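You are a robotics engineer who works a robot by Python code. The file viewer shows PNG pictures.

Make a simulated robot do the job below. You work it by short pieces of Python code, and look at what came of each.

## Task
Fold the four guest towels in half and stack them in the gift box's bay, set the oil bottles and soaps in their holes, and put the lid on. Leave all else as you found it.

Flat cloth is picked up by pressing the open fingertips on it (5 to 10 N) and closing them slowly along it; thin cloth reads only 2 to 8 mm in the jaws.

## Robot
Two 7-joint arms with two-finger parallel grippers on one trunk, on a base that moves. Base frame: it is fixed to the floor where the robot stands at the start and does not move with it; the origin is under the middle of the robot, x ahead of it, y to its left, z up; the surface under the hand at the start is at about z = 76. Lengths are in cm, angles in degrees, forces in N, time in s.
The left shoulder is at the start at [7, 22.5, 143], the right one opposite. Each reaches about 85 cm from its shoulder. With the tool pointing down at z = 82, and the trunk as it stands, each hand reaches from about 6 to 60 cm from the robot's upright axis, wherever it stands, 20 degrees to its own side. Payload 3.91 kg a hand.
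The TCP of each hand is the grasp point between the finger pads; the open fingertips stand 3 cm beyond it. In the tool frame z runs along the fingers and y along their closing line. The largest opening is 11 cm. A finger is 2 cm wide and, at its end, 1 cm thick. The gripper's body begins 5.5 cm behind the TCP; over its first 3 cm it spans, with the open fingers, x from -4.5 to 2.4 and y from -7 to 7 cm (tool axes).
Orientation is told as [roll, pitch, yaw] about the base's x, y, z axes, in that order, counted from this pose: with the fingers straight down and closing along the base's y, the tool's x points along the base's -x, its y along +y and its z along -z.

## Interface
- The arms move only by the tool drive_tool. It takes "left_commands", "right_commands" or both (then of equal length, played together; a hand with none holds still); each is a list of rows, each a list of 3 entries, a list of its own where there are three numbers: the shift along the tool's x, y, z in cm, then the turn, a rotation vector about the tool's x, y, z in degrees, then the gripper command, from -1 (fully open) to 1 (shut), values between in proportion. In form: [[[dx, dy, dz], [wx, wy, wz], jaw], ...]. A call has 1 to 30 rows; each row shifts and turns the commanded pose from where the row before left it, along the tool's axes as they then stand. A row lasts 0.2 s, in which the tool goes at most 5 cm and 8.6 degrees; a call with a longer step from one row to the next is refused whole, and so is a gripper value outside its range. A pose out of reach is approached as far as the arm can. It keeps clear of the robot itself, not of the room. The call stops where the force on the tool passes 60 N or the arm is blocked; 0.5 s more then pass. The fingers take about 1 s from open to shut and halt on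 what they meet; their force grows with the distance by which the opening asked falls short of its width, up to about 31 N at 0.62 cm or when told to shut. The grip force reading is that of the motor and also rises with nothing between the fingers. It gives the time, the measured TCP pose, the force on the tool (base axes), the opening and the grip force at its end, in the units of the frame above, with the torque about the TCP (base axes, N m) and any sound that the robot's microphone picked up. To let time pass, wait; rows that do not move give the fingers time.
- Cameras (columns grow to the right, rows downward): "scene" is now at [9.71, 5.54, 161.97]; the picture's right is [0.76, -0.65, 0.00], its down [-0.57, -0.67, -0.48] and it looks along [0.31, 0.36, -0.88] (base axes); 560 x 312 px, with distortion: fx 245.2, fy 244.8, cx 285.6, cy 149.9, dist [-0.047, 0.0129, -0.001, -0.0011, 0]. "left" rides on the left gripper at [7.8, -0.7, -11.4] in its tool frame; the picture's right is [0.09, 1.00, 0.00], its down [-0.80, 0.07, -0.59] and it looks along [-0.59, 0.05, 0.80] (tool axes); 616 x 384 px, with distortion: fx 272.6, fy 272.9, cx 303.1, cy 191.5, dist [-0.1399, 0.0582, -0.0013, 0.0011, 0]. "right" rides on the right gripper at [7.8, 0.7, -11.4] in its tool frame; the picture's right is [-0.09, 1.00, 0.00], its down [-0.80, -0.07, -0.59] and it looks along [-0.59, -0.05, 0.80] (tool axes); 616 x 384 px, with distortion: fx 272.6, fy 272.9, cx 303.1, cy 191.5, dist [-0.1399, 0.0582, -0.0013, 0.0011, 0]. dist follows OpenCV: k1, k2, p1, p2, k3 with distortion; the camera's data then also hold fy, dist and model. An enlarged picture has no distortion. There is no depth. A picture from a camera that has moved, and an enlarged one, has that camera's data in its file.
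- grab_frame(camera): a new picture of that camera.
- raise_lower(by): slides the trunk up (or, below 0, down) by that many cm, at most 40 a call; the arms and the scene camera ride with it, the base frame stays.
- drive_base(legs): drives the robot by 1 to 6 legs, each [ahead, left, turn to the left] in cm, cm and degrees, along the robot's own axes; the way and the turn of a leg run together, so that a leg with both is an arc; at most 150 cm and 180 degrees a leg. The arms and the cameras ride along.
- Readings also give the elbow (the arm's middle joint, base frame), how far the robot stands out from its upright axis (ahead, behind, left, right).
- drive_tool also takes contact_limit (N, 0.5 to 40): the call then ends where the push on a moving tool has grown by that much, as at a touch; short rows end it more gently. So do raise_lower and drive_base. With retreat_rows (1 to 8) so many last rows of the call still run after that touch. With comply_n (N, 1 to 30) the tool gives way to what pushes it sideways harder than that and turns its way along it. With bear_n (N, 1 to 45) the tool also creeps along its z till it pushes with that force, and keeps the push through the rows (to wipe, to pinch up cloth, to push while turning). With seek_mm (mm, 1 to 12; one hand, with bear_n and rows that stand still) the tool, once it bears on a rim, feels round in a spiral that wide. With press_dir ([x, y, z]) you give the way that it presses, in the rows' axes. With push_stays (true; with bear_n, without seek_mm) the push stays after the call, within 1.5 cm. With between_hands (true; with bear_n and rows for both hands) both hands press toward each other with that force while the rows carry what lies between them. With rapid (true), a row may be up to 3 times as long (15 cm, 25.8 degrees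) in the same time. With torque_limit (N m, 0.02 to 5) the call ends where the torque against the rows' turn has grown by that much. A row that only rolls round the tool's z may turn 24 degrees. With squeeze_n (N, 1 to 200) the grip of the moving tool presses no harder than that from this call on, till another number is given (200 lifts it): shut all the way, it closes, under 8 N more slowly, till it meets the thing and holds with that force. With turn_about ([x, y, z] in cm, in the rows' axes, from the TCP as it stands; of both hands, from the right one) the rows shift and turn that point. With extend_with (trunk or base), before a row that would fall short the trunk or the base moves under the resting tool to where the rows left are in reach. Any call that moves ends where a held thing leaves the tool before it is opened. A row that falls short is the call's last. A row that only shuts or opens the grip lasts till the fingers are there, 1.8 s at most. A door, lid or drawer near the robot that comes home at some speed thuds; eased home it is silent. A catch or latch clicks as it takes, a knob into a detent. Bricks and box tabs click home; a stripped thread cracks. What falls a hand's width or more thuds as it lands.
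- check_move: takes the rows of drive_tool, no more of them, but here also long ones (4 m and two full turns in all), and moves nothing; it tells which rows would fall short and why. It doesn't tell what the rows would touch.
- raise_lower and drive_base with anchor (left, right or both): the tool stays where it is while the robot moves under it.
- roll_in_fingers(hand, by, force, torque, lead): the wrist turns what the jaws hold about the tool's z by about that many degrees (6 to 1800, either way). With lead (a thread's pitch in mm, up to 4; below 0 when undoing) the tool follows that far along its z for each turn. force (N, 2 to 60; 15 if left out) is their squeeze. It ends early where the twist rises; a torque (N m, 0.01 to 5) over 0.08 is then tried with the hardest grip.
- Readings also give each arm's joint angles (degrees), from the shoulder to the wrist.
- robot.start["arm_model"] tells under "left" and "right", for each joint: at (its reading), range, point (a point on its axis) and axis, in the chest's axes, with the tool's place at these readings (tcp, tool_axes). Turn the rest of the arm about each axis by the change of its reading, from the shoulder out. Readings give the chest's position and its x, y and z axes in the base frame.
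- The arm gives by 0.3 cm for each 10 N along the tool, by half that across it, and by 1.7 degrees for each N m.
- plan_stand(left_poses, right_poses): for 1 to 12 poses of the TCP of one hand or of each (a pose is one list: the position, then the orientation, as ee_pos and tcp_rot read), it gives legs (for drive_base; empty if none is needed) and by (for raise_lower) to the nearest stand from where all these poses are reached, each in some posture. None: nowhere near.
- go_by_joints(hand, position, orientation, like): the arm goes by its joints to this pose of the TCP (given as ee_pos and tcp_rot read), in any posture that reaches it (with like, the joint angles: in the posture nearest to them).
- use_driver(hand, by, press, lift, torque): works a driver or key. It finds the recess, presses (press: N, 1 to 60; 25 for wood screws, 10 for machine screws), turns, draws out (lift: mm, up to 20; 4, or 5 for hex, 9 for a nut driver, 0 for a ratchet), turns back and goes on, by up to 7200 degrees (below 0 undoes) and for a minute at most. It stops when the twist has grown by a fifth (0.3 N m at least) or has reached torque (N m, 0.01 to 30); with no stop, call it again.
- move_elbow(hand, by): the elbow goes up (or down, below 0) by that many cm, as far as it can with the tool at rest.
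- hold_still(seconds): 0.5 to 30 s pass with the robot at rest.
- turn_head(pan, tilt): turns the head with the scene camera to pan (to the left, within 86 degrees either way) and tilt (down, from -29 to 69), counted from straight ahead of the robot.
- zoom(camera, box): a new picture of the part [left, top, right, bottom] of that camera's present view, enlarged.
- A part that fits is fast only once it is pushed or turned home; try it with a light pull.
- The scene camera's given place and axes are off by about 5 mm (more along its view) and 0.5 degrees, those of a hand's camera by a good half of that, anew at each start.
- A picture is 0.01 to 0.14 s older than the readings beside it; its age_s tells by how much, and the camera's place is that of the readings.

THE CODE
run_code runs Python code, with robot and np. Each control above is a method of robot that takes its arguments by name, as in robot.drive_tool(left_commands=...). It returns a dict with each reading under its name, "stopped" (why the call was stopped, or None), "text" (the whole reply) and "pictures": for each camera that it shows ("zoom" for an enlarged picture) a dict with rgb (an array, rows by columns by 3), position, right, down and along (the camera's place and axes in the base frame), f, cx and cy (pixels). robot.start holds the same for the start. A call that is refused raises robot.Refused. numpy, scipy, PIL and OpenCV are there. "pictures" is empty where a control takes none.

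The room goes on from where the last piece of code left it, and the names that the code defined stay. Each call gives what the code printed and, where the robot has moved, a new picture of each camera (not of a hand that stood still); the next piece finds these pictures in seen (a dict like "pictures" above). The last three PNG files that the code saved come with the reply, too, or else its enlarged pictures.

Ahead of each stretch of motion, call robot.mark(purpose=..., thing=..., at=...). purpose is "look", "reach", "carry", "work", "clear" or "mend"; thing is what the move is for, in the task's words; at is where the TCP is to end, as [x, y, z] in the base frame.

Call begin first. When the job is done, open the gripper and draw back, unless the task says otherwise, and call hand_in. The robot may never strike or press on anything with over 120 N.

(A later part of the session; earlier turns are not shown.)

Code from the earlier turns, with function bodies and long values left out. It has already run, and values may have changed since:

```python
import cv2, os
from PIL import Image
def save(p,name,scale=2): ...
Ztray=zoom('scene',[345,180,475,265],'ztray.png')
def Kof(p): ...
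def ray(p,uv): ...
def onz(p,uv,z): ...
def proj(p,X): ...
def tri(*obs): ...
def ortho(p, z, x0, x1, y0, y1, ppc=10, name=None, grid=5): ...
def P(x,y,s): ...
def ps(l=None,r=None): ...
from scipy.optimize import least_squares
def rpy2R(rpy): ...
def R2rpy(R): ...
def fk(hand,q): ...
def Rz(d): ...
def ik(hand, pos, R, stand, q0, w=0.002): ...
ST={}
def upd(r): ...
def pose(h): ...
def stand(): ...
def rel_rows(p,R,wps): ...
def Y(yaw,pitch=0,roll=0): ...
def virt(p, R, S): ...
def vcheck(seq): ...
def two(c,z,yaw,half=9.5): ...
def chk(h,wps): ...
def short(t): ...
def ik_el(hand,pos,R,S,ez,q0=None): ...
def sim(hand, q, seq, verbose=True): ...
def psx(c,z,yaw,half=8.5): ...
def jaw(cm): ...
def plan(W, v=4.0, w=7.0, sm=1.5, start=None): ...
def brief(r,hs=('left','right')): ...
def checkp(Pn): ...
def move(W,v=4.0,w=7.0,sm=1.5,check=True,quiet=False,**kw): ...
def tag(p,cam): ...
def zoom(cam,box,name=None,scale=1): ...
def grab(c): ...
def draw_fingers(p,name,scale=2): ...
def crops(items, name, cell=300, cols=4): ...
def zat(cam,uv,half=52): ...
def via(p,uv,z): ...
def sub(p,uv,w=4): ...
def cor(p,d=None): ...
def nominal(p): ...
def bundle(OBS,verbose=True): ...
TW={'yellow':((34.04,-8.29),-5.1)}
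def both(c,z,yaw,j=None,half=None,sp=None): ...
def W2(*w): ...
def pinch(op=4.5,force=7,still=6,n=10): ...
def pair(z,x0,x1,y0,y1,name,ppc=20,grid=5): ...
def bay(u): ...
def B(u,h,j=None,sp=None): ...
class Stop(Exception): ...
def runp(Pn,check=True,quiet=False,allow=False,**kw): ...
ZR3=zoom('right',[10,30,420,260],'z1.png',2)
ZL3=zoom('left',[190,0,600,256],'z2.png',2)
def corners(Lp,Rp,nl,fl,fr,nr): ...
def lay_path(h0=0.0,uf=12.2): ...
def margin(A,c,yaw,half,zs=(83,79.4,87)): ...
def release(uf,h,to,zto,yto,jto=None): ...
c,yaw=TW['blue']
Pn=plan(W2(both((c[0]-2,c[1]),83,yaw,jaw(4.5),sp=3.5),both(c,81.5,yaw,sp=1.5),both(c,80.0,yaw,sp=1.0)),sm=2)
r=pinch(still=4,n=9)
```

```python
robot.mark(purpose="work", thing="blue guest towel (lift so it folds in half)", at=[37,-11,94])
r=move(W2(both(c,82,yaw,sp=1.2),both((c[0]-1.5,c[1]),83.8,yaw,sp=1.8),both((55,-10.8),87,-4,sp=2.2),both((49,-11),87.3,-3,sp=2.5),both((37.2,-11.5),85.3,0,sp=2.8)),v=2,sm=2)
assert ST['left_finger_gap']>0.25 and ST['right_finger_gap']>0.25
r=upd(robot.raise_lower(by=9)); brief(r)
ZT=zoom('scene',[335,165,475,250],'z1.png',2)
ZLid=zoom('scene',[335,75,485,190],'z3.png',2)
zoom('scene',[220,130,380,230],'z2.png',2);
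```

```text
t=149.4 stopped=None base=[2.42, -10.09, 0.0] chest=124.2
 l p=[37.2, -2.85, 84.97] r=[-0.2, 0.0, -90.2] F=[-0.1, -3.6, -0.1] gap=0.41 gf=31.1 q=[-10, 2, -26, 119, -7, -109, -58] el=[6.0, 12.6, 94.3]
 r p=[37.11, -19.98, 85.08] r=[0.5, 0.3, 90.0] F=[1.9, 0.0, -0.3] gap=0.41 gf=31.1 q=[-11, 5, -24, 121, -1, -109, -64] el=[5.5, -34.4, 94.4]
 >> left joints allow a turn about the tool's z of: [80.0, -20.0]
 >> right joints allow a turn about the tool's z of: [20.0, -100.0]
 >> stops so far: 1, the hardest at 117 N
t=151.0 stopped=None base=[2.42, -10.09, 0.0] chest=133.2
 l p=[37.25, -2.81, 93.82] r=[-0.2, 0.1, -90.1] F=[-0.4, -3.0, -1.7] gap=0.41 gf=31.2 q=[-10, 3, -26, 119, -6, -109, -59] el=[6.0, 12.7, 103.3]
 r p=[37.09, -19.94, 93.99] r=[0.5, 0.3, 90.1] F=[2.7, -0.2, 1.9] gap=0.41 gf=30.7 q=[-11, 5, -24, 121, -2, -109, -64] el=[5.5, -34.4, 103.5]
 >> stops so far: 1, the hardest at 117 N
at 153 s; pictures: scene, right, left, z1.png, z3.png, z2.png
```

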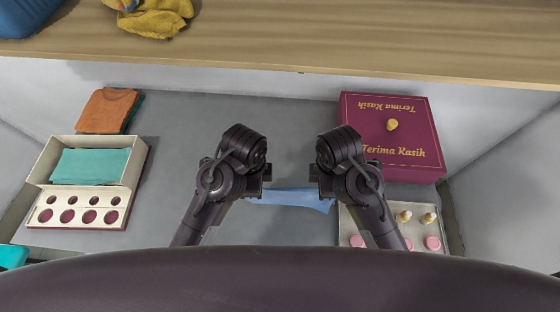

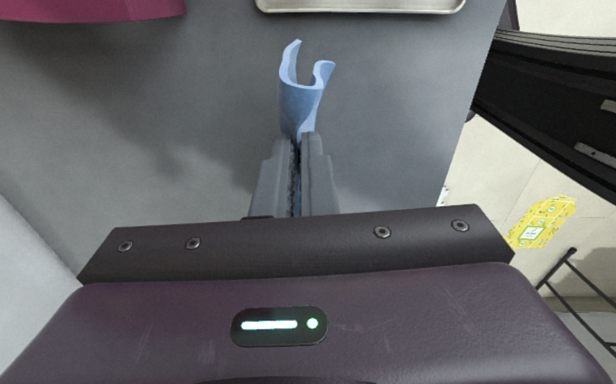

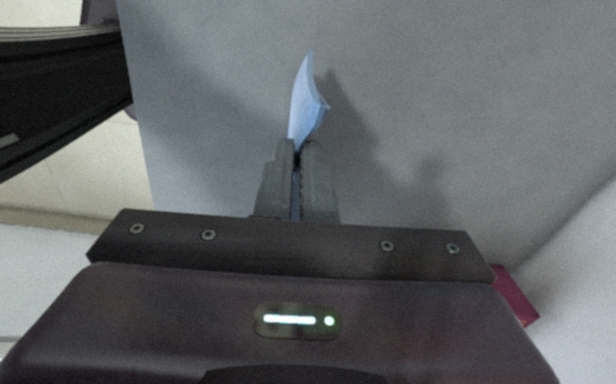

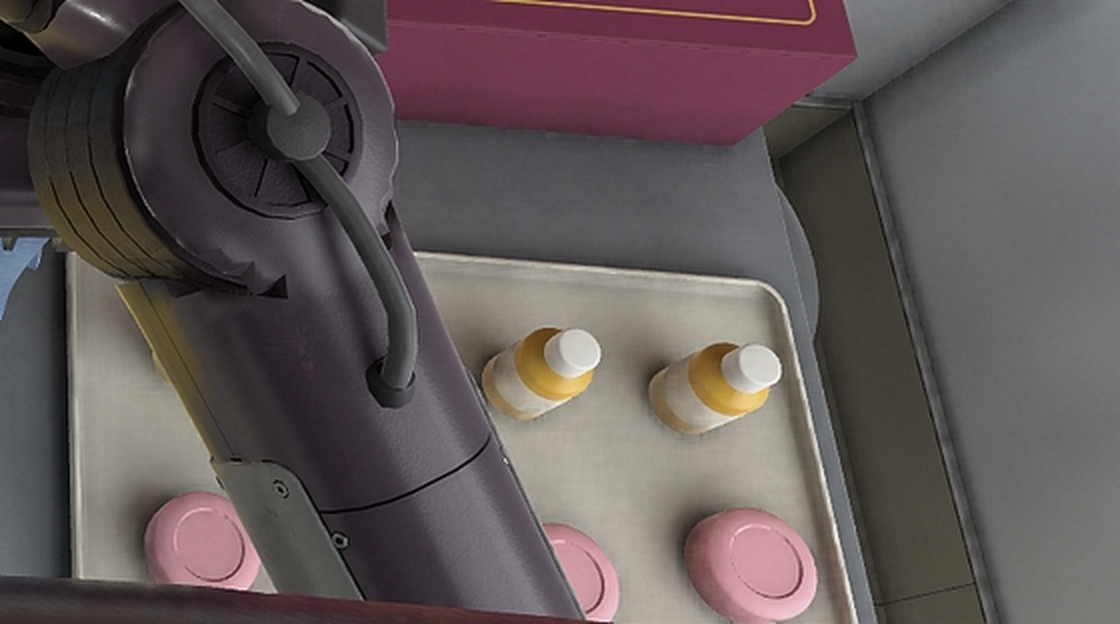

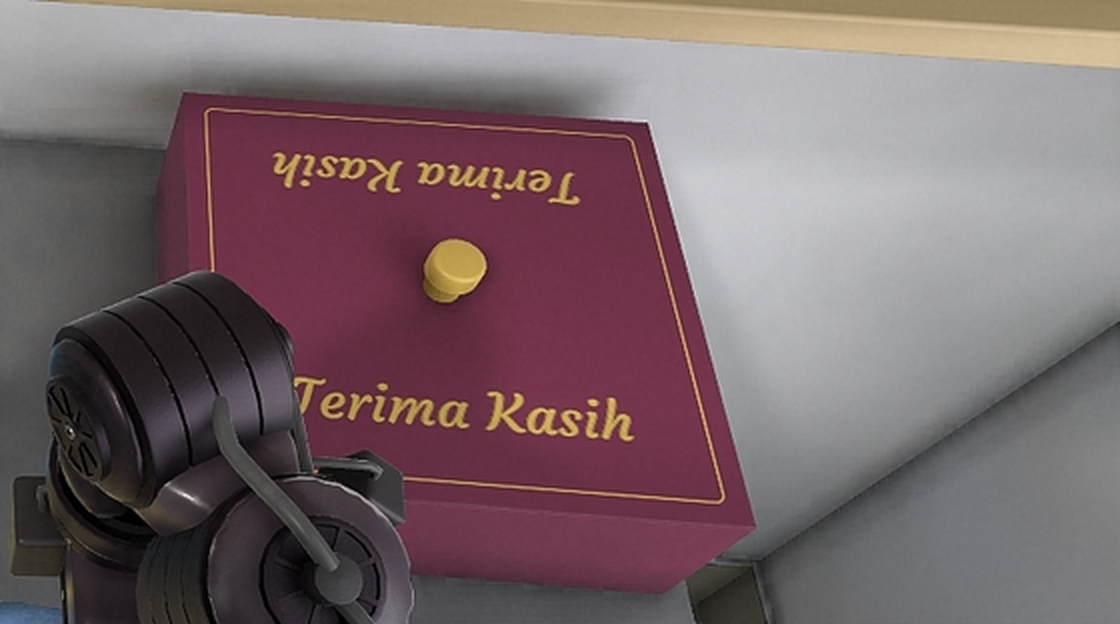

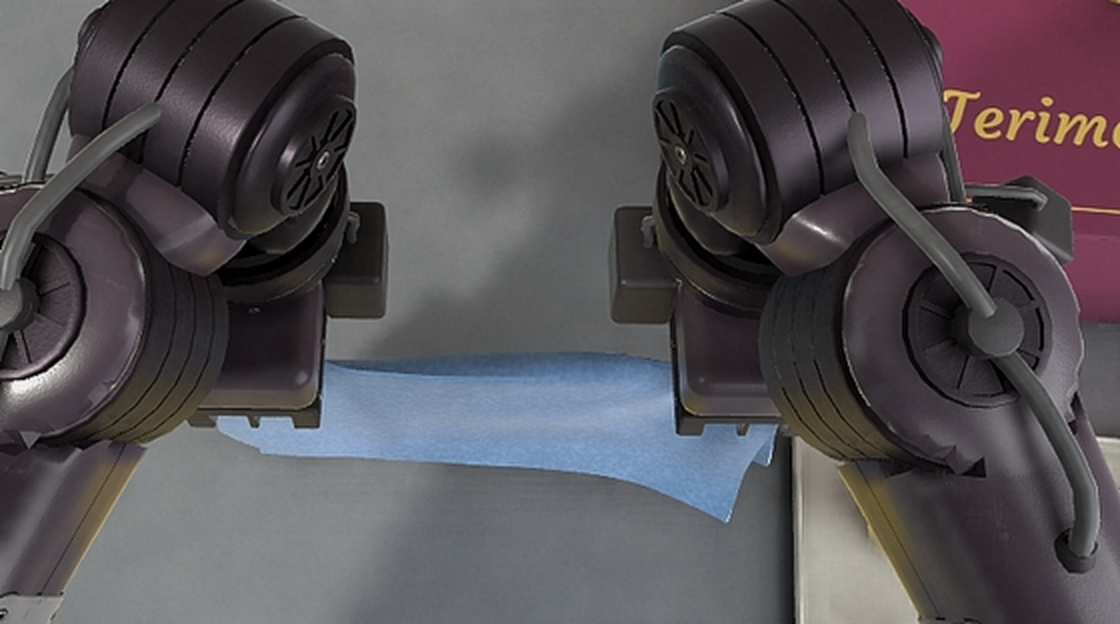

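```python
robot.mark(purpose="carry", thing="blue guest towel to the gift box's bay", at=[34,56,93.8])
r=upd(robot.drive_base(legs=[[-6.0,43,0],[3,24.7,0]])); brief(r); print(ST['chest position'],ST['chest axes'])
assert not r['stopped']
pair(78.7,30,62,35,71,'o2.png',ppc=18)
Za=zoom('right',[20,0,280,230],'z1.png',2)
Zb=zoom('left',[340,40,600,230],'z2.png',2)
```

```text
t=158.1 stopped=None base=[-0.24, 56.99, -0.1] chest=133.6
 l p=[33.98, 64.79, 93.98] r=[0.0, 0.8, -90.2] F=[0.5, -5.2, -0.9] gap=0.41 gf=30.7 q=[-15, 2, -19, 121, -6, -106, -66] el=[0.7, 80.1, 103.7]
 r p=[33.87, 47.45, 94.13] r=[0.2, 0.7, 90.0] F=[2.1, 2.6, -0.8] gap=0.41 gf=31.2 q=[-6, 6, -32, 118, -2, -110, -56] el=[4.8, 32.7, 103.3]
 >> stops so far: 1, the hardest at 117 N
[-0.32, 52.38, 133.6] [[1.0, 0.0004, -0.002], [-0.0003, 0.9993, 0.037], [0.002, -0.037, 0.9993]]
at 161 s; pictures: scene, right, left, o2.png, z1.png, z2.png
```

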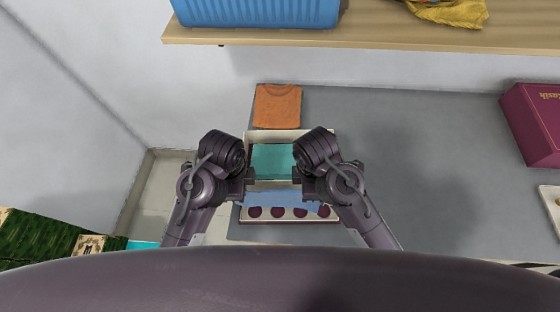

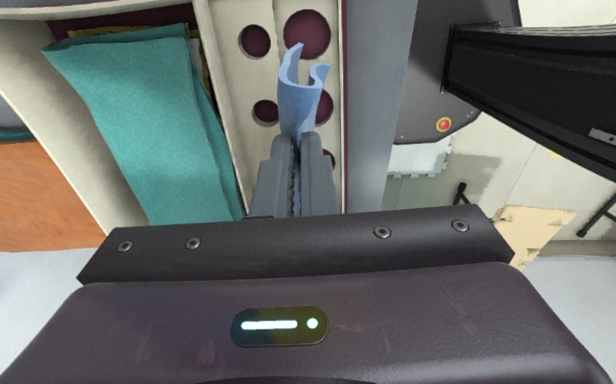

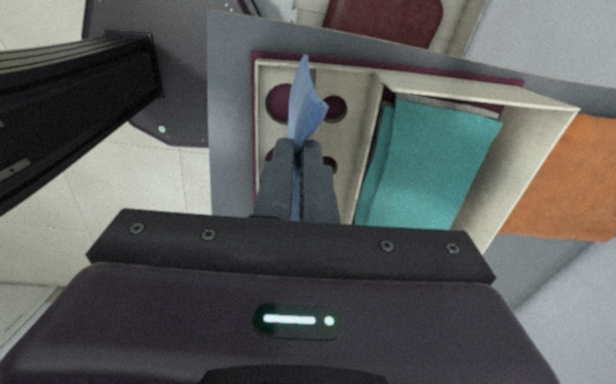

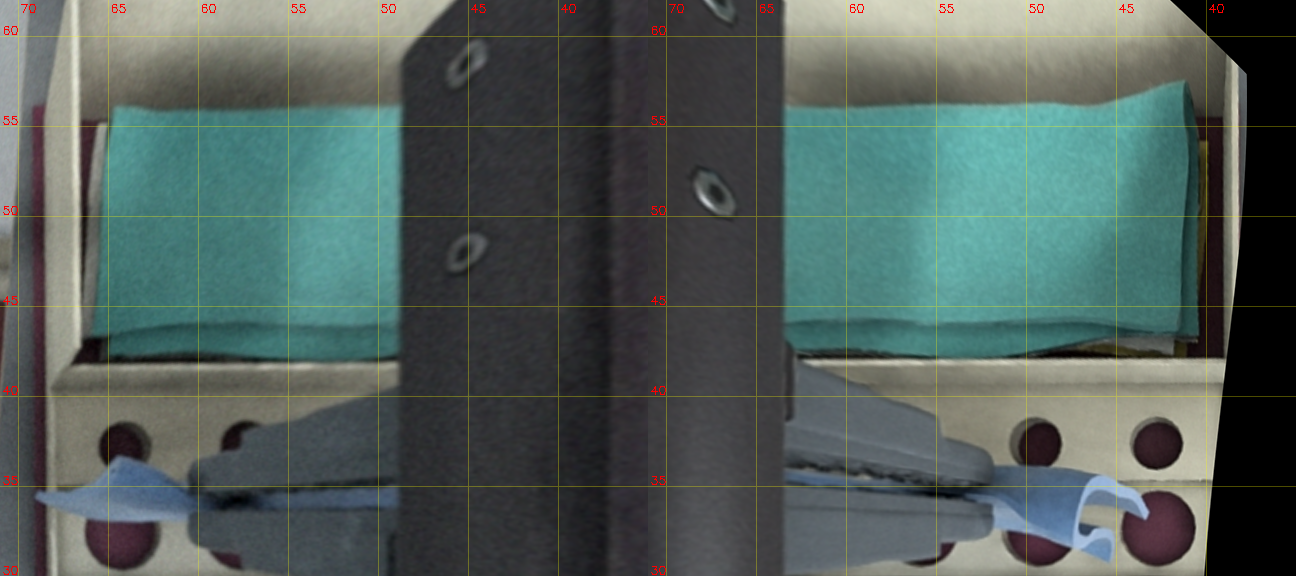

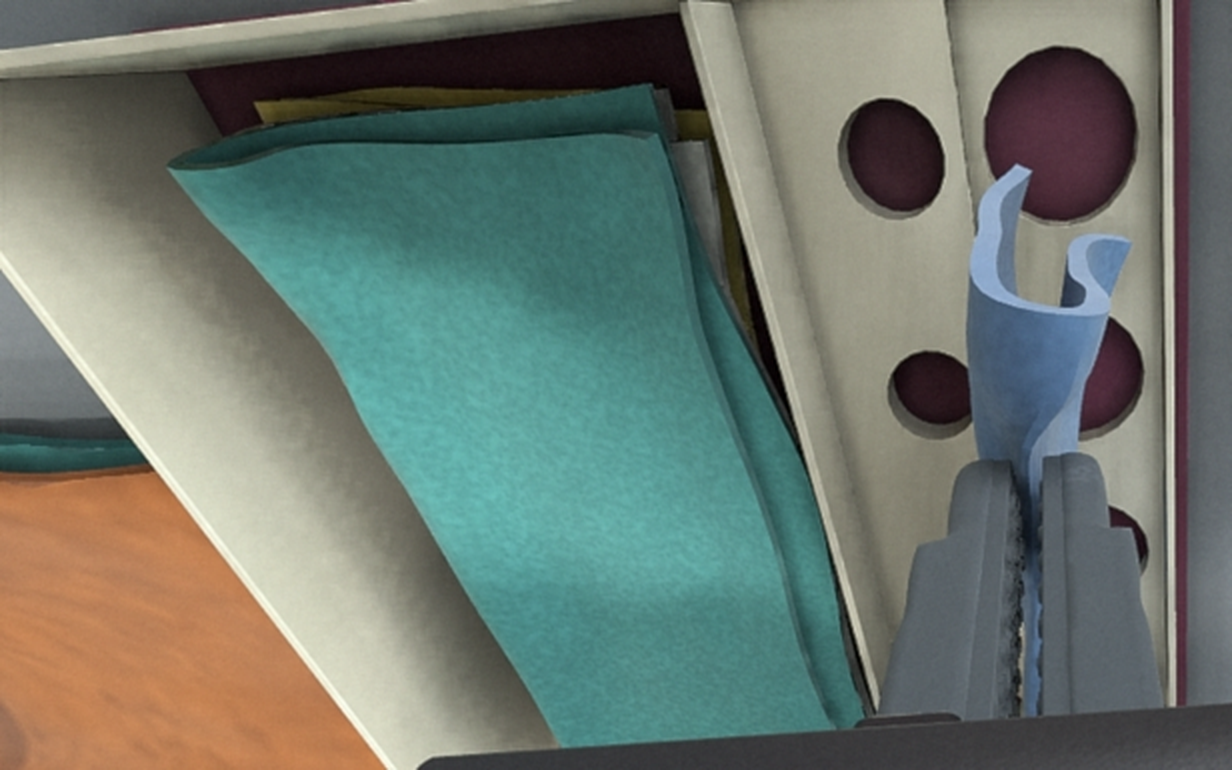

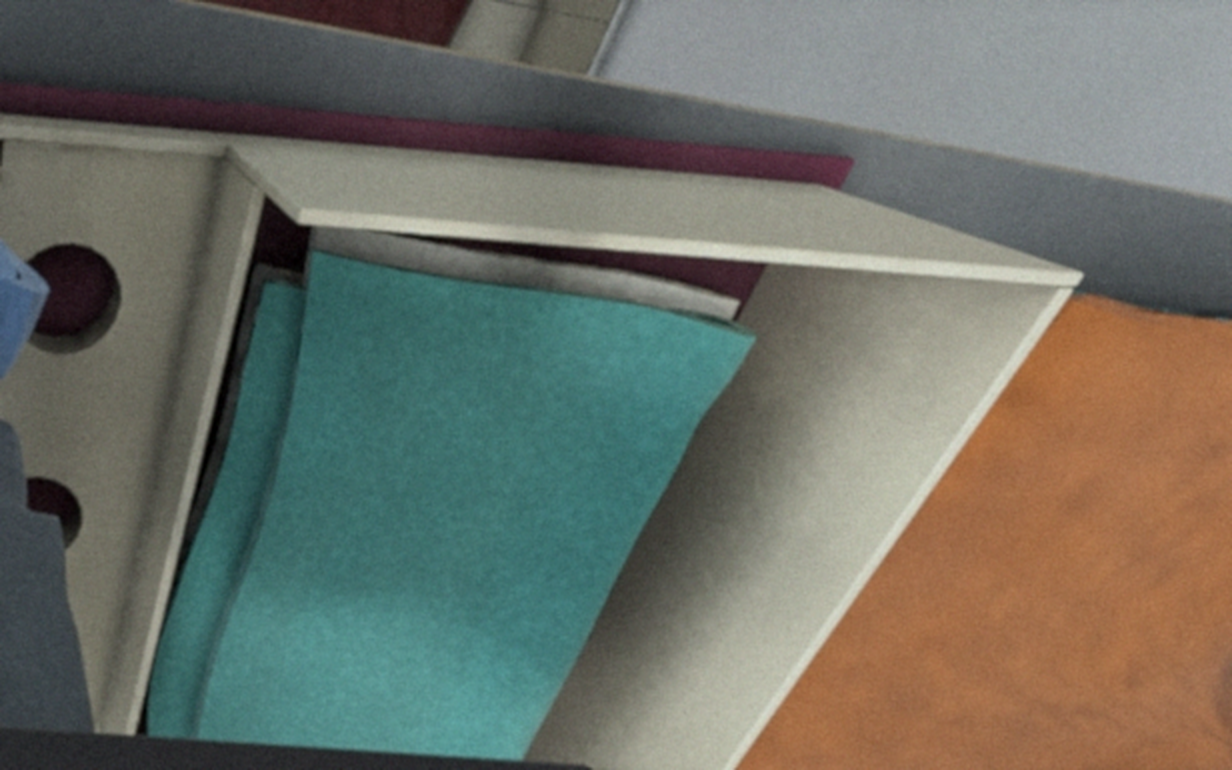

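```python
robot.mark(purpose="carry", thing="blue guest towel into the gift box's bay", at=[*bay(12.0),83.2])
lp=[B(-6,13.8),B(1,12.3,sp=2.5),B(5.5,8.4,sp=1.8),B(8.3,5.9,sp=1.5),B(12.0,3.9,sp=1.0)]
r=move(W2(*lp),v=3,sm=2)
pair(79.4,36,62,35,71,'o1.png',ppc=18)
zoom('scene',[225,120,345,200],'z2.png',2);
for a,b in (((328,125),(575,351)),((405,132),(757,368)),((170,209),(205,541)),((409,216),(762,563))):
    print(tri((cor(Ztray),a),(cor(ZT),P(*b,2))))
for c_ in [(34,-38),(33,-45),(26,-42),(40,-45),(45,-45),(35,-60)]: print(c_,psx(c_,84,-4,7.5))
```

```text
t=164.7 stopped=None base=[-0.24, 56.99, -0.1] chest=133.6
 l p=[52.99, 62.12, 83.12] r=[0.1, 0.2, -90.1] F=[-1.3, -5.8, 1.1] gap=0.41 gf=31.2 q=[20, -6, -13, 66, -10, -85, -66] el=[18.4, 76.2, 105.9]
 r p=[53.23, 44.79, 83.44] r=[0.0, 0.4, 90.5] F=[2.8, 2.6, 0.2] gap=0.41 gf=31.0 q=[21, -4, -18, 67, -2, -88, -71] el=[18.8, 37.6, 105.9]
 >> left joints allow a turn about the tool's z of: [240.0, -40.0]
 >> right joints allow a turn about the tool's z of: [70.0, -240.0]
 >> stops so far: 1, the hardest at 117 N
(array([ 33.24, -45.69,  82.02]), [0.07, 0.07])
(array([ 33.52, -54.86,  78.7 ]), [0.06, 0.06])
(array([ 26.09, -30.41,  80.12]), [0.13, 0.13])
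(array([ 25.99, -53.41,  77.69]), [0.02, 0.02])
(34, -38) legs: [[0.0, -82.5, 0.0]] by: 0.0
(33, -45) legs: [[0.0, -82.5, 0.0], [0.0, 0.0, -15.0]] by: 0.0
(26, -42) legs: [[0.0, -82.5, 0.0]] by: 0.0
(40, -45) legs: [[0.0, -82.5, 0.0], [0.0, 0.0, -15.0]] by: 0.0
(45, -45) legs: [[0.0, -75.0, 0.0], [0.0, 0.0, -15.0]] by: -20.0
(35, -60) legs: [[0.0, -82.5, 0.0], [0.0, 0.0, -30.0]] by: -10.0
at 165 s; pictures: scene, right, left, o1.png, z2.png
```

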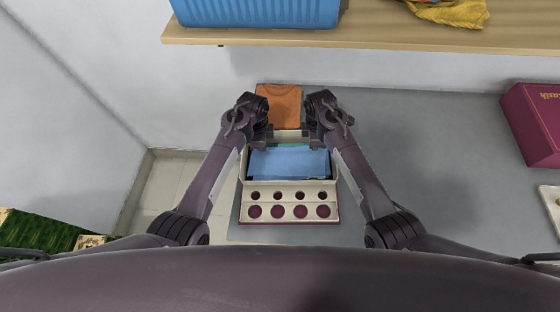

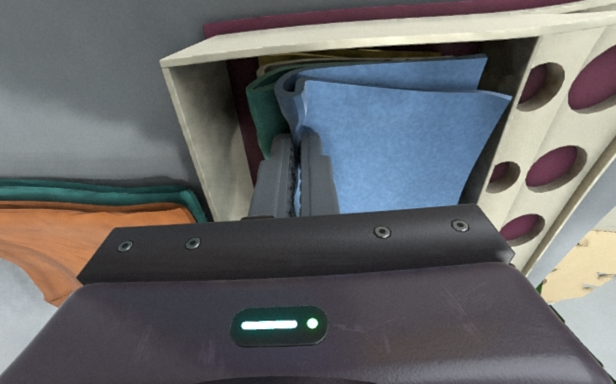

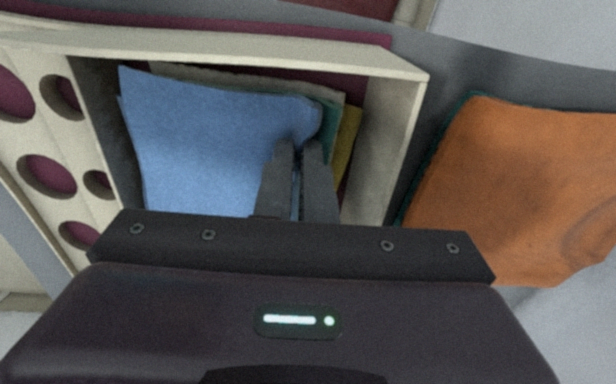

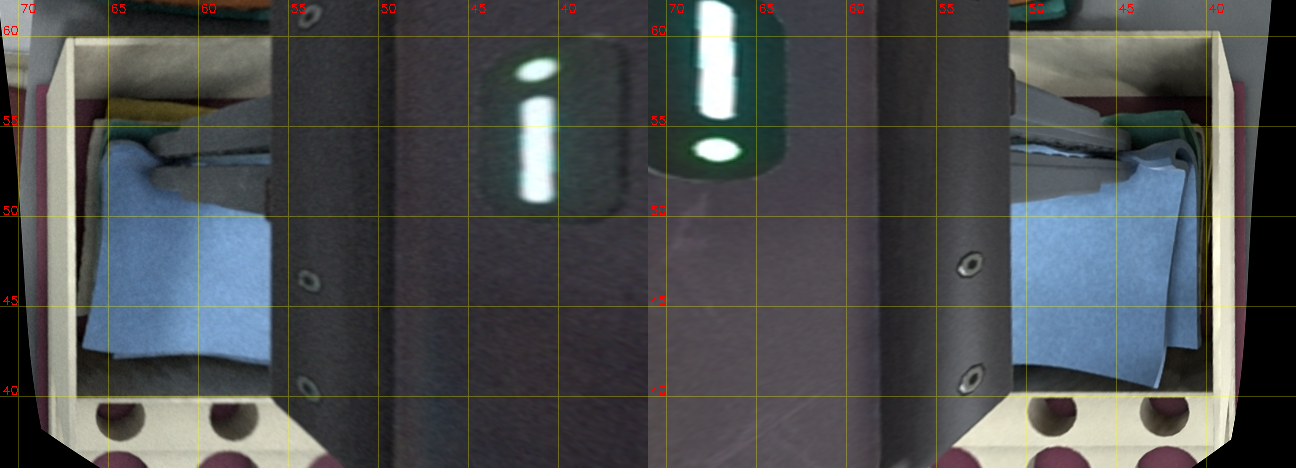

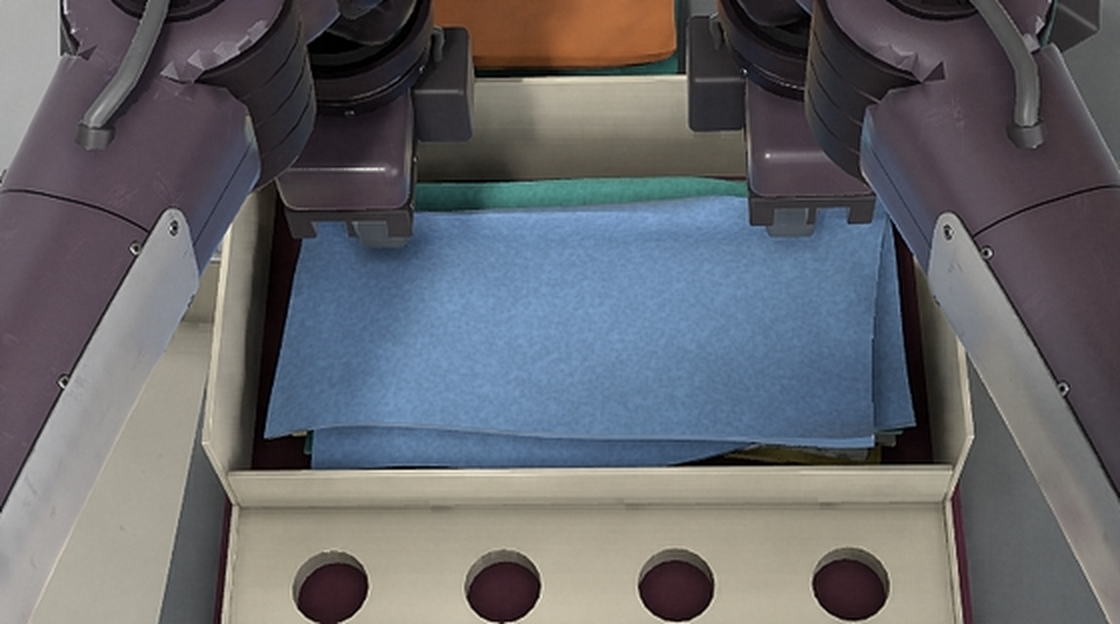

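```python
robot.mark(purpose="carry", thing="blue guest towel (lay flat in the bay)", at=[*bay(12.7),83.1])
r=move(W2(B(12.7,3.8,sp=0.4)),sm=1,quiet=True)
robot.mark(purpose="clear", thing="blue guest towel", at=[36,56,91.5])
uf,h=12.5,3.8
r=move(W2(B(uf,h+0.02,jaw(2.0),sp=0.12),B(uf,h+0.08,jaw(2.0),sp=0.03),B(uf,h+4,sp=1.3),B(uf-2,11,jaw(2.6),sp=2.5),both((35.5,55.5),91.5,-3,jaw(4.5),sp=3.5)),sm=1.5)
pair(79.4,28,62,35,71,'o1.png',ppc=18)
Za=zoom('right',[10,0,300,230],'z1.png',2)
Zb=zoom('left',[330,30,616,230],'z2.png',2)
```

```text
t=170.3 stopped=None base=[-0.24, 56.99, -0.1] chest=133.6
 l p=[35.98, 63.99, 91.55] r=[-0.1, 0.4, -92.7] F=[0.3, -2.3, -1.1] gap=4.40 gf=0.0 q=[-12, 0, -17, 114, -10, -103, -66] el=[2.1, 79.1, 103.5]
 r p=[35.04, 46.7, 91.16] r=[-0.3, -0.1, 86.7] F=[1.7, 0.0, 1.7] gap=4.40 gf=0.0 q=[-7, 7, -30, 114, 1, -105, -56] el=[4.5, 32.3, 103.3]
 >> left joints allow a turn about the tool's z of: [70.0, -40.0]
 >> right joints allow a turn about the tool's z of: [20.0, -130.0]
 >> stops so far: 1, the hardest at 117 N
at 170 s; pictures: scene, right, left, o1.png, z1.png, z2.png
```

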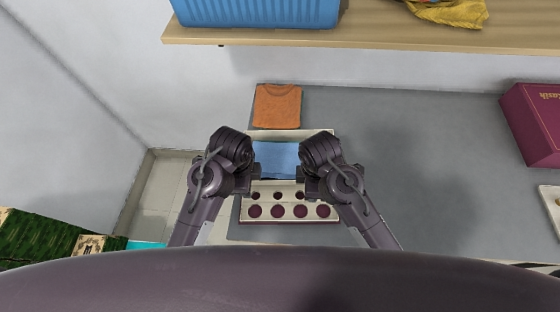

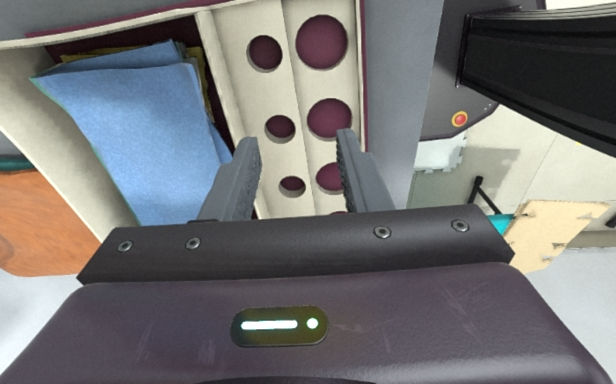

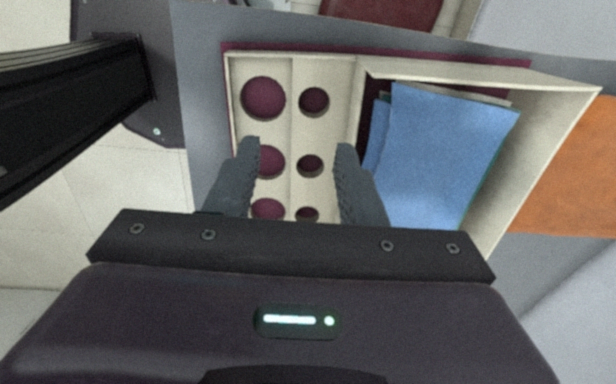

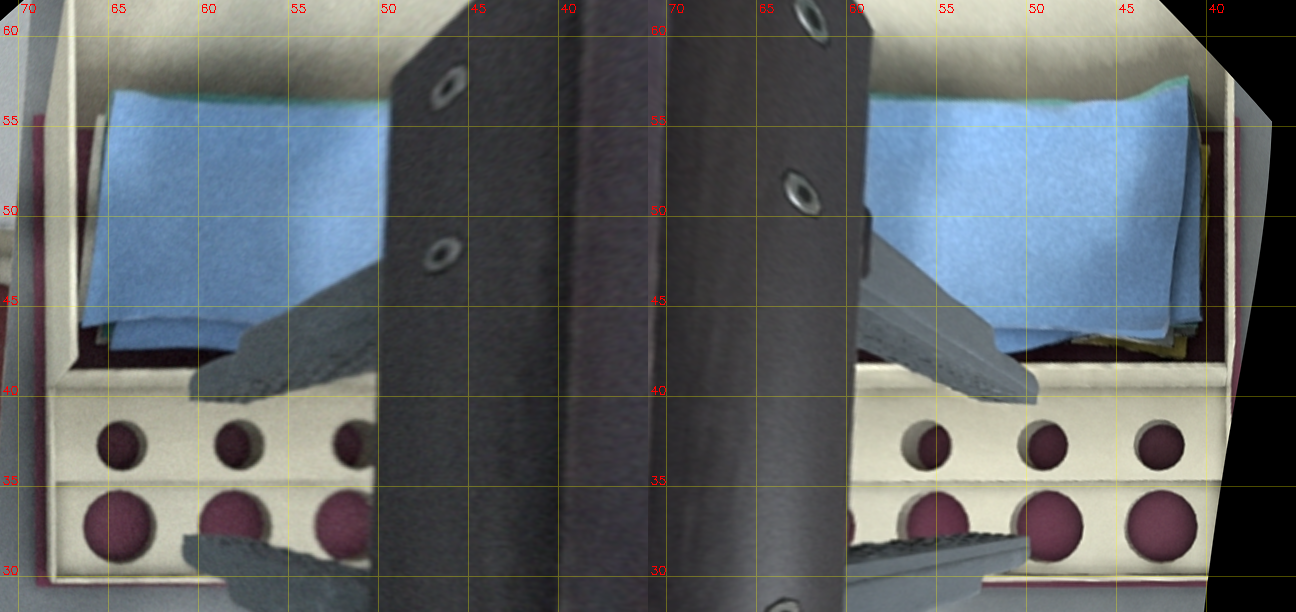

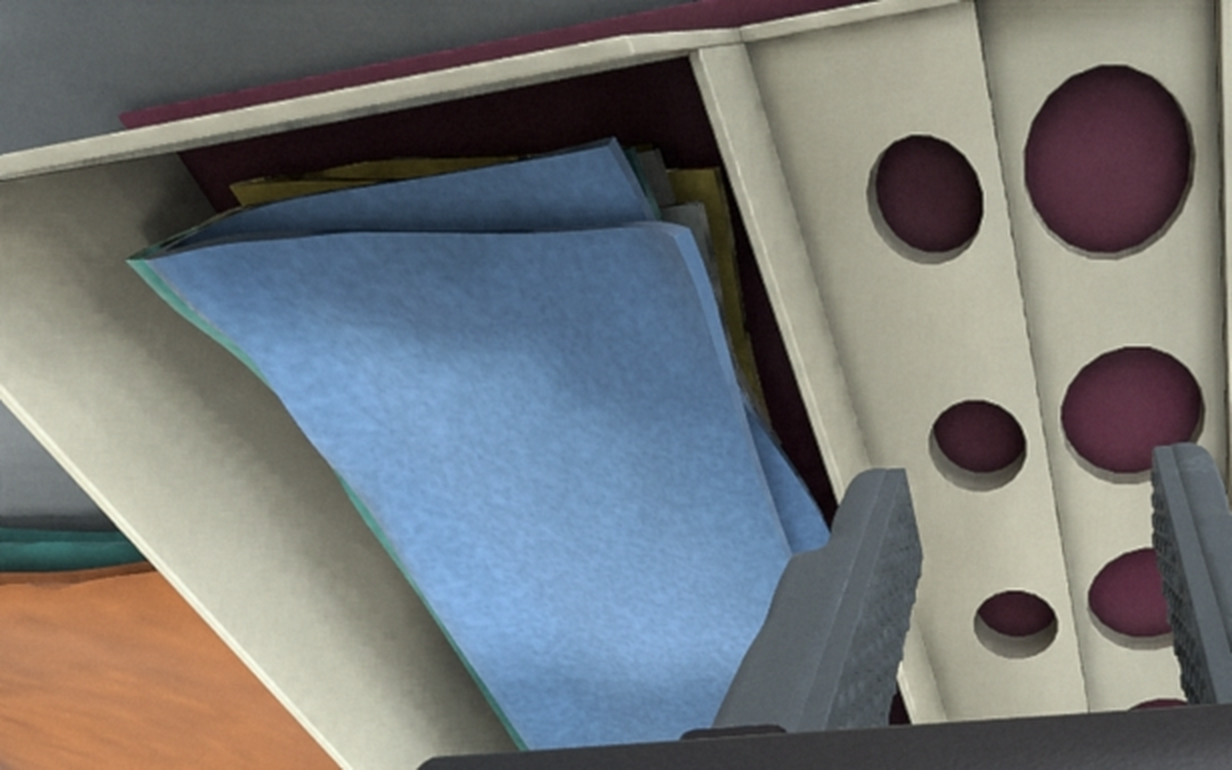

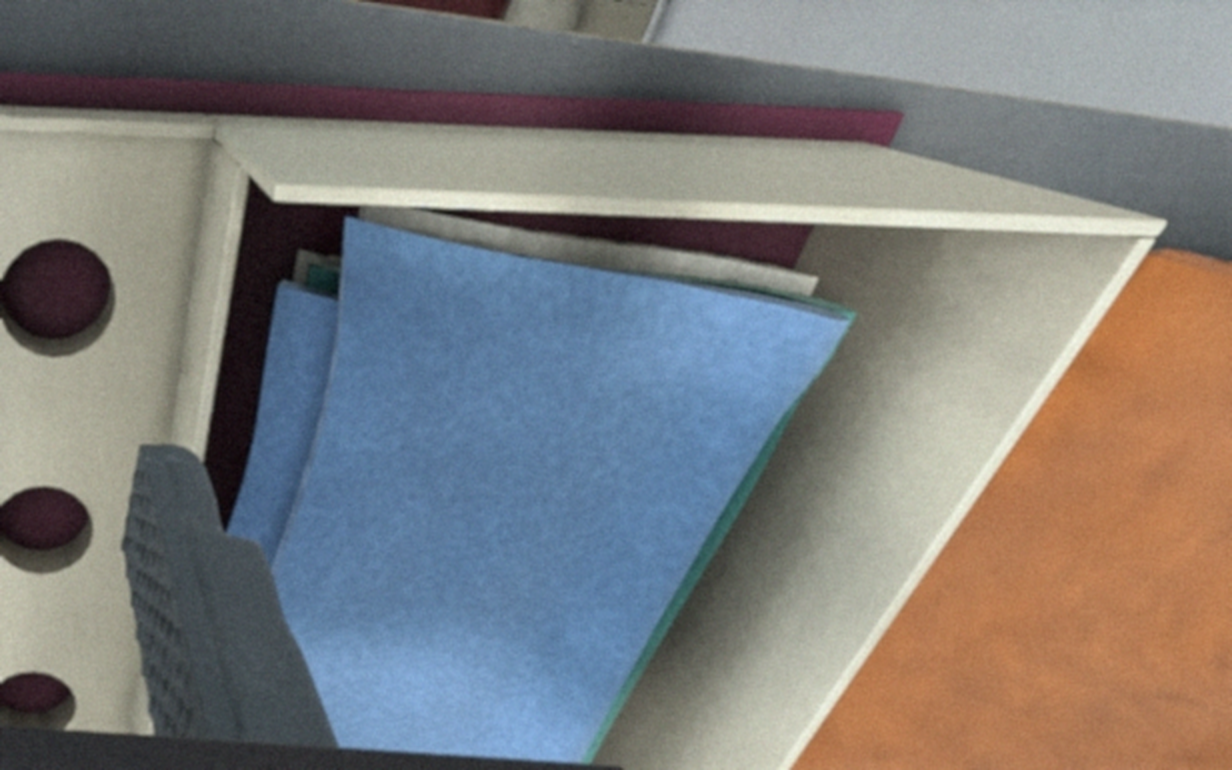

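```python
from scipy.ndimage import map_coordinates, gaussian_filter, gaussian_filter1d
ZHr=zoom('right',[200,0,400,215]); ZHl=zoom('left',[200,30,400,225])
ZHr1=zoom('right',[230,5,370,92]); ZHr2=zoom('right',[230,85,370,172]); ZHl1=zoom('left',[215,50,360,135])
ZHs=zoom('scene',[235,175,345,230])
def gray(p,w=(0.2,0.6,0.2),s=1.0):
    return gaussian_filter(p['rgb'].astype(float)@np.array(w),s)
def rim_pts(p,c,r,span=0.3,n=48,g=None,minj=6):
    # outermost clear rise in brightness going outward
    q=cor(p); g=gray(p) if g is None else g; out=[]
    rr=np.linspace(r-span,r+span,61)
    for a in np.linspace(0,2*np.pi,n,endpoint=False):
        Xs=np.array(c)+np.outer(rr,[np.cos(a),np.sin(a),0]); uv=proj(q,Xs)
        if (uv<2).any() or (uv[:,0]>g.shape[1]-3).any() or (uv[:,1]>g.shape[0]-3).any(): continue
        v=map_coordinates(g,[uv[:,1],uv[:,0]],order=1); d=gaussian_filter1d(v,1.5,order=1)
        pk=[i for i in range(2,59) if d[i]>=d[i-1] and d[i]>d[i+1] and d[i]>max(0.25*d.max(),0.5)]
        if not pk: continue
        i=pk[-1]
        if v[-4:].mean()<110 or v[min(i+6,60)]-v[max(i-6,0)]<minj: continue
        out.append(uv[i])
    return out
def fit_circle(obs,c,r,fixz=None,fixr=None):
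    rays=[ray(cor(p),uv) for p,uv in obs]; O=np.array([a for a,b in rays]); V=np.array([b for a,b in rays])
    def f(x):
        z=x[2] if fixz is None else fixz; Xs=O+V*((z-O[:,2])/V[:,2])[:,None]
        return np.r_[np.hypot(Xs[:,0]-x[0],Xs[:,1]-x[1])-(x[3] if fixr is None else fixr),1e-3*(x[2]-c[2]),1e-3*(x[3]-r)]
    s=least_squares(f,np.r_[c,r],loss='cauchy',f_scale=0.03); x=s.x.copy()
    if fixz is not None: x[2]=fixz
    if fixr is not None: x[3]=fixr
    return x,np.median(np.abs(s.fun))
HP=[ZHr,ZHl,ZHr1,ZHr2,ZHl1,ZR3,ZL3]
H={}
for kind,x0,z0,r0 in (('b',37.3,78.8,1.45),('s',32.6,77.8,2.1)):
    for k in range(4):
        x=np.array([x0,63.8-7*k,z0,r0])
        for span in (0.45,0.25,0.15):
            obs=[(p,uv) for p in HP for uv in rim_pts(p,x[:3],x[3],span)]
            x,e=fit_circle(obs,x[:3],x[3])
        H[kind,k]=x; print(kind,k,x,round(e,3),len(obs),[ (fit_circle([o for o in obs if o[0] is p],x[:3],x[3],x[2],x[3])[0][:2]-x[:2]).round(2).tolist() for p in HP if sum(o[0] is p for o in obs)>20])
def overlay(p,circles,name=None,scale=2,pts=()):
    im=cv2.resize(p['rgb'],None,fx=scale,fy=scale,interpolation=cv2.INTER_CUBIC); q=cor(p); a=np.linspace(0,2*np.pi,25)[:-1]
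    for x in circles:
        for uv in proj(q,np.array(x[:3])+x[3]*np.stack([np.cos(a),np.sin(a),0*a],1)):
            if np.abs(uv).max()<5000: cv2.circle(im,(int((uv[0]+.5)*scale),int((uv[1]+.5)*scale)),1,(0,255,0),-1)
    for X_ in pts:
        uv=proj(q,X_)[0]
        if np.abs(uv).max()<5000: cv2.drawMarker(im,(int((uv[0]+.5)*scale),int((uv[1]+.5)*scale)),(255,0,0),cv2.MARKER_CROSS,10,1)
    if name: Image.fromarray(im).save(name)
    return im
overlay(ZHr,H.values(),'z1.png');overlay(ZHl,H.values(),'z2.png');overlay(ZHs,H.values(),'z3.png');
```

```text
b 0 [37.37 63.7  77.72  1.52] 0.01 144 [[-0.0, 0.0], [0.01, -0.01], [-0.01, -0.0]]
b 1 [37.42 56.73 77.79  1.51] 0.016 144 [[0.07, 0.0], [-0.01, 0.0], [-0.01, -0.0]]
b 2 [37.49 49.78 77.87  1.52] 0.023 226 [[0.02, 0.0], [-0.03, 0.01], [0.01, 0.01], [0.06, -0.11], [-0.04, 0.0]]
b 3 [37.52 42.85 77.91  1.52] 0.016 166 [[0.0, 0.01], [-0.01, 0.01], [0.04, -0.1], [-0.02, -0.01]]
s 0 [32.47 63.67 77.23  2.25] 0.01 140 [[-0.0, 0.01], [0.01, -0.01], [-0.01, 0.01]]
s 1 [32.53 56.69 77.27  2.24] 0.015 112 [[0.09, 0.01], [-0.01, 0.0], [-0.01, -0.0]]
s 2 [32.64 49.76 77.35  2.23] 0.02 160 [[0.02, -0.0], [-0.07, 0.01], [0.01, 0.01], [0.06, -0.11], [-0.08, -0.01]]
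s 3 [32.67 42.83 77.41  2.22] 0.018 153 [[0.01, 0.0], [-0.0, 0.01], [0.05, -0.1]]
at 170 s; pictures: z1.png, z2.png, z3.png
```

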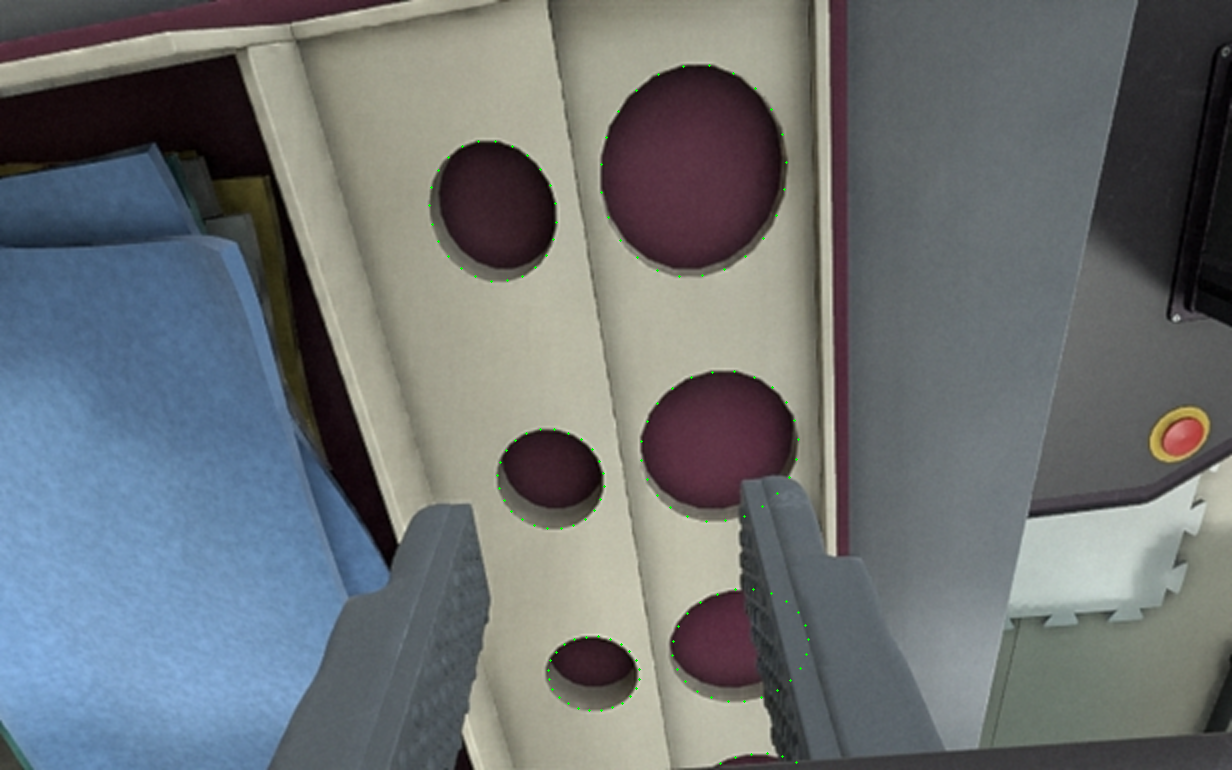

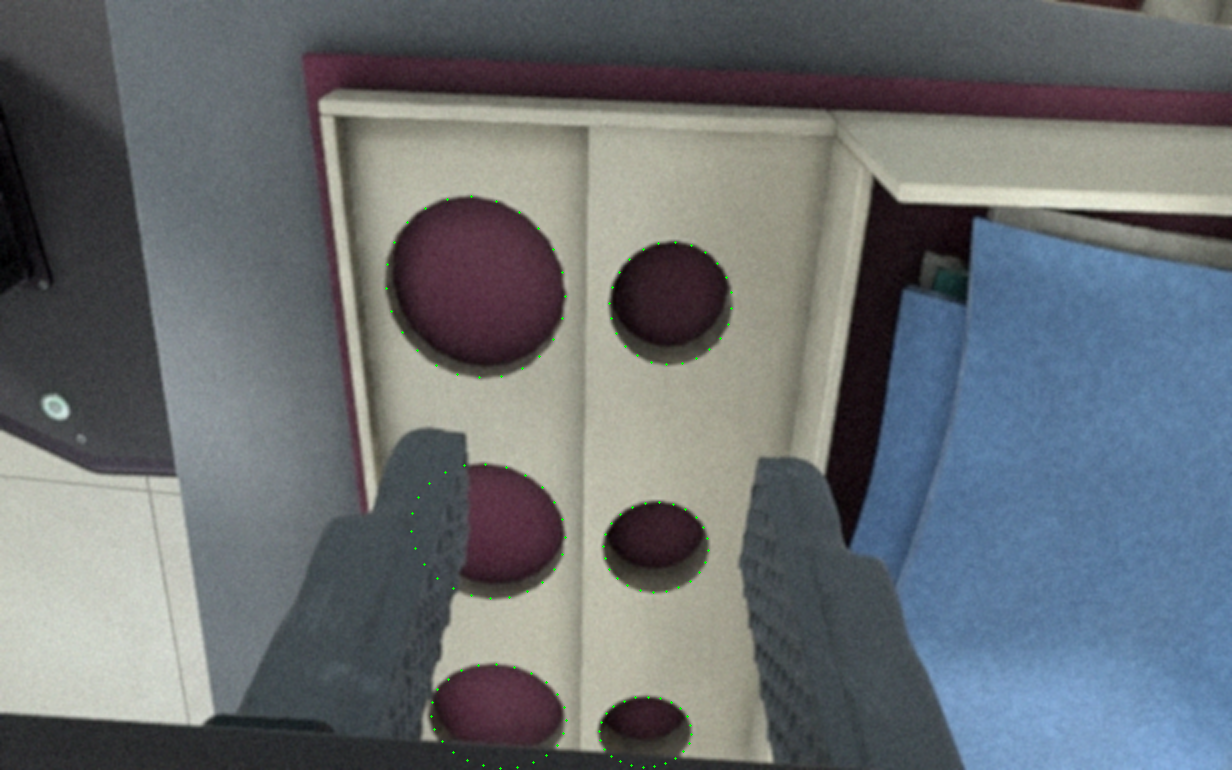

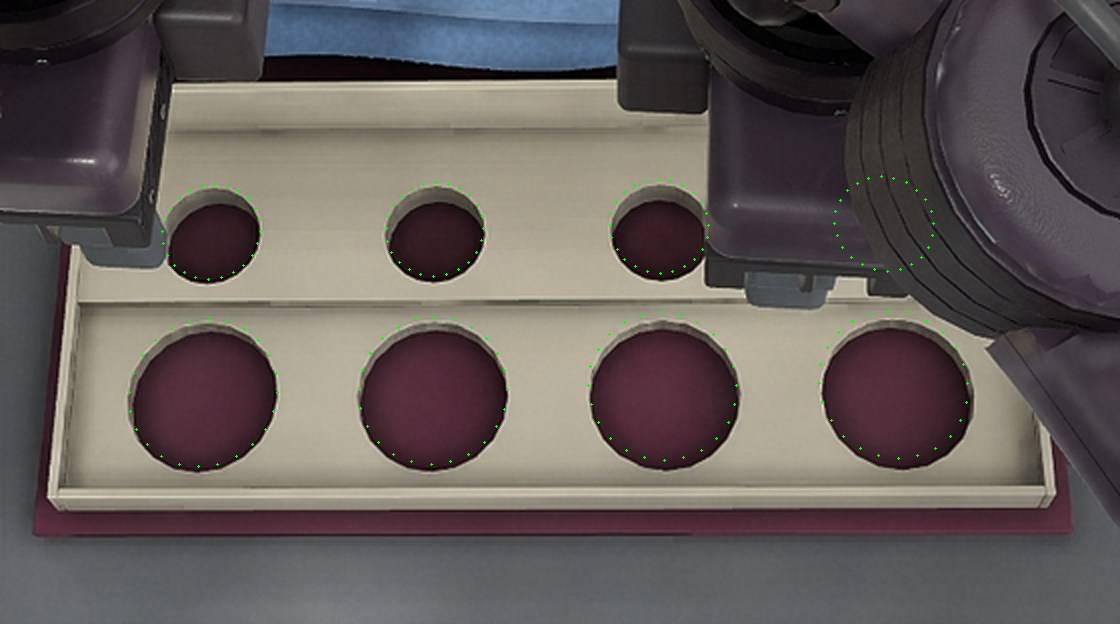

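```python
HB=[np.array(v) for v in [(37.37,63.70),(37.42,56.73),(37.48,49.78),(37.52,42.85)]]
HS=[np.array(v) for v in [(32.47,63.67),(32.53,56.70),(32.62,49.76),(32.67,42.83)]]
import re
def psw(c,yaw=-4,z=84):
    t=robot.plan_stand(left_poses=[list(two(c,z,yaw,7.5)[0][0])+[0,0,yaw-90]],right_poses=[list(two(c,z,yaw,7.5)[1][0])+[0,0,yaw+90]])
    L=t.get('legs'); C=stand()
    return None if not L else (round(C[0]+L[0][0],1),round(C[1]+L[0][1],1),sum(l[2] for l in L),t.get('by'))
for c_ in [(55,-45),(60,-45),(65,-45),(55,-55),(60,-55),(55,-65),(62,-65),(50,-75),(60,-80),(30,-75),(20,-90)]: print(c_,psw(c_))
for uv in [(175,111),(250.5,118),(328,125),(405,132)]: print(onz(cor(Ztray),uv,82.3))
for uv in [(170,209),(247,215),(324,220),(409,216)]: print(onz(cor(Ztray),uv,78.3))
```

```text
(55, -45) (-0.2, -25.5, -15.0, -30.0)
(60, -45) (-0.2, -25.5, -15.0, -30.0)
(65, -45) None
(55, -55) (-0.2, -25.5, -15.0, -30.0)
(60, -55) None
(55, -65) (-7.7, -63.0, 0.0, -30.0)
(62, -65) None
(50, -75) (-7.7, -63.0, -15.0, -30.0)
(60, -80) None
(30, -75) (-15.2, -63.0, 0.0, -10.0)
(20, -90) (-15.2, -63.0, 0.0, -30.0)
[ 34.24 -31.64  82.3 ]
[ 33.66 -38.51  82.3 ]
[ 33.1  -45.51  82.3 ]
[ 32.54 -52.42  82.3 ]
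[ 26.26 -31.11  78.3 ]
[ 25.81 -38.1   78.3 ]
[ 25.44 -45.08  78.3 ]
[ 25.87 -53.02  78.3 ]
at 170 s; pictures: scene
```

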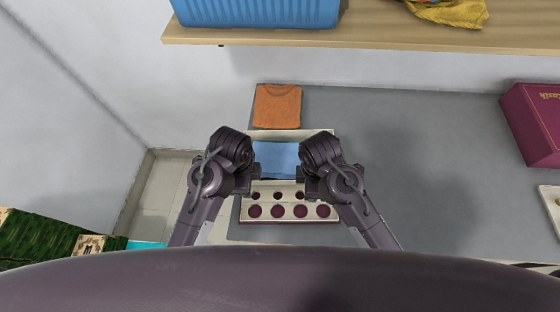

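```python
robot.mark(purpose="reach", thing="first two oil bottles", at=[33.6,-38.6,83])
r=upd(robot.drive_base(legs=[[-8.6,-94,0]])); brief(r); print(ST['chest position'],ST['chest axes'])
L5=grab('left');R5=grab('right');S5=grab('scene')
ZTl=zoom('left',[230,20,470,215],'z1.png',2); ZTr=zoom('right',[120,20,370,215],'z2.png',2)
ZTs=zoom('scene',[225,165,345,245],'z3.png',2)
```

```text
t=175.8 stopped=None base=[-9.14, -36.9, 0.4] chest=133.2
 l p=[27.82, -30.48, 91.47] r=[-0.3, -0.1, -92.4] F=[0.7, -1.9, -0.6] gap=4.40 gf=0.1 q=[-8, 1, -24, 112, -9, -105, -60] el=[-4.1, -15.2, 103.2]
 r p=[26.95, -47.34, 91.17] r=[0.1, -0.3, 87.3] F=[2.2, -0.3, 1.0] gap=4.40 gf=0.1 q=[-11, 5, -23, 116, 0, -104, -64] el=[-5.7, -61.4, 103.5]
 >> stops so far: 1, the hardest at 117 N
[-8.57, -37.48, 133.2] [[1.0, 0.0065, -0.002], [-0.0065, 1.0, 0.0017], [0.002, -0.0017, 1.0]]
at 176 s; pictures: scene, right, left, z1.png, z2.png, z3.png
```

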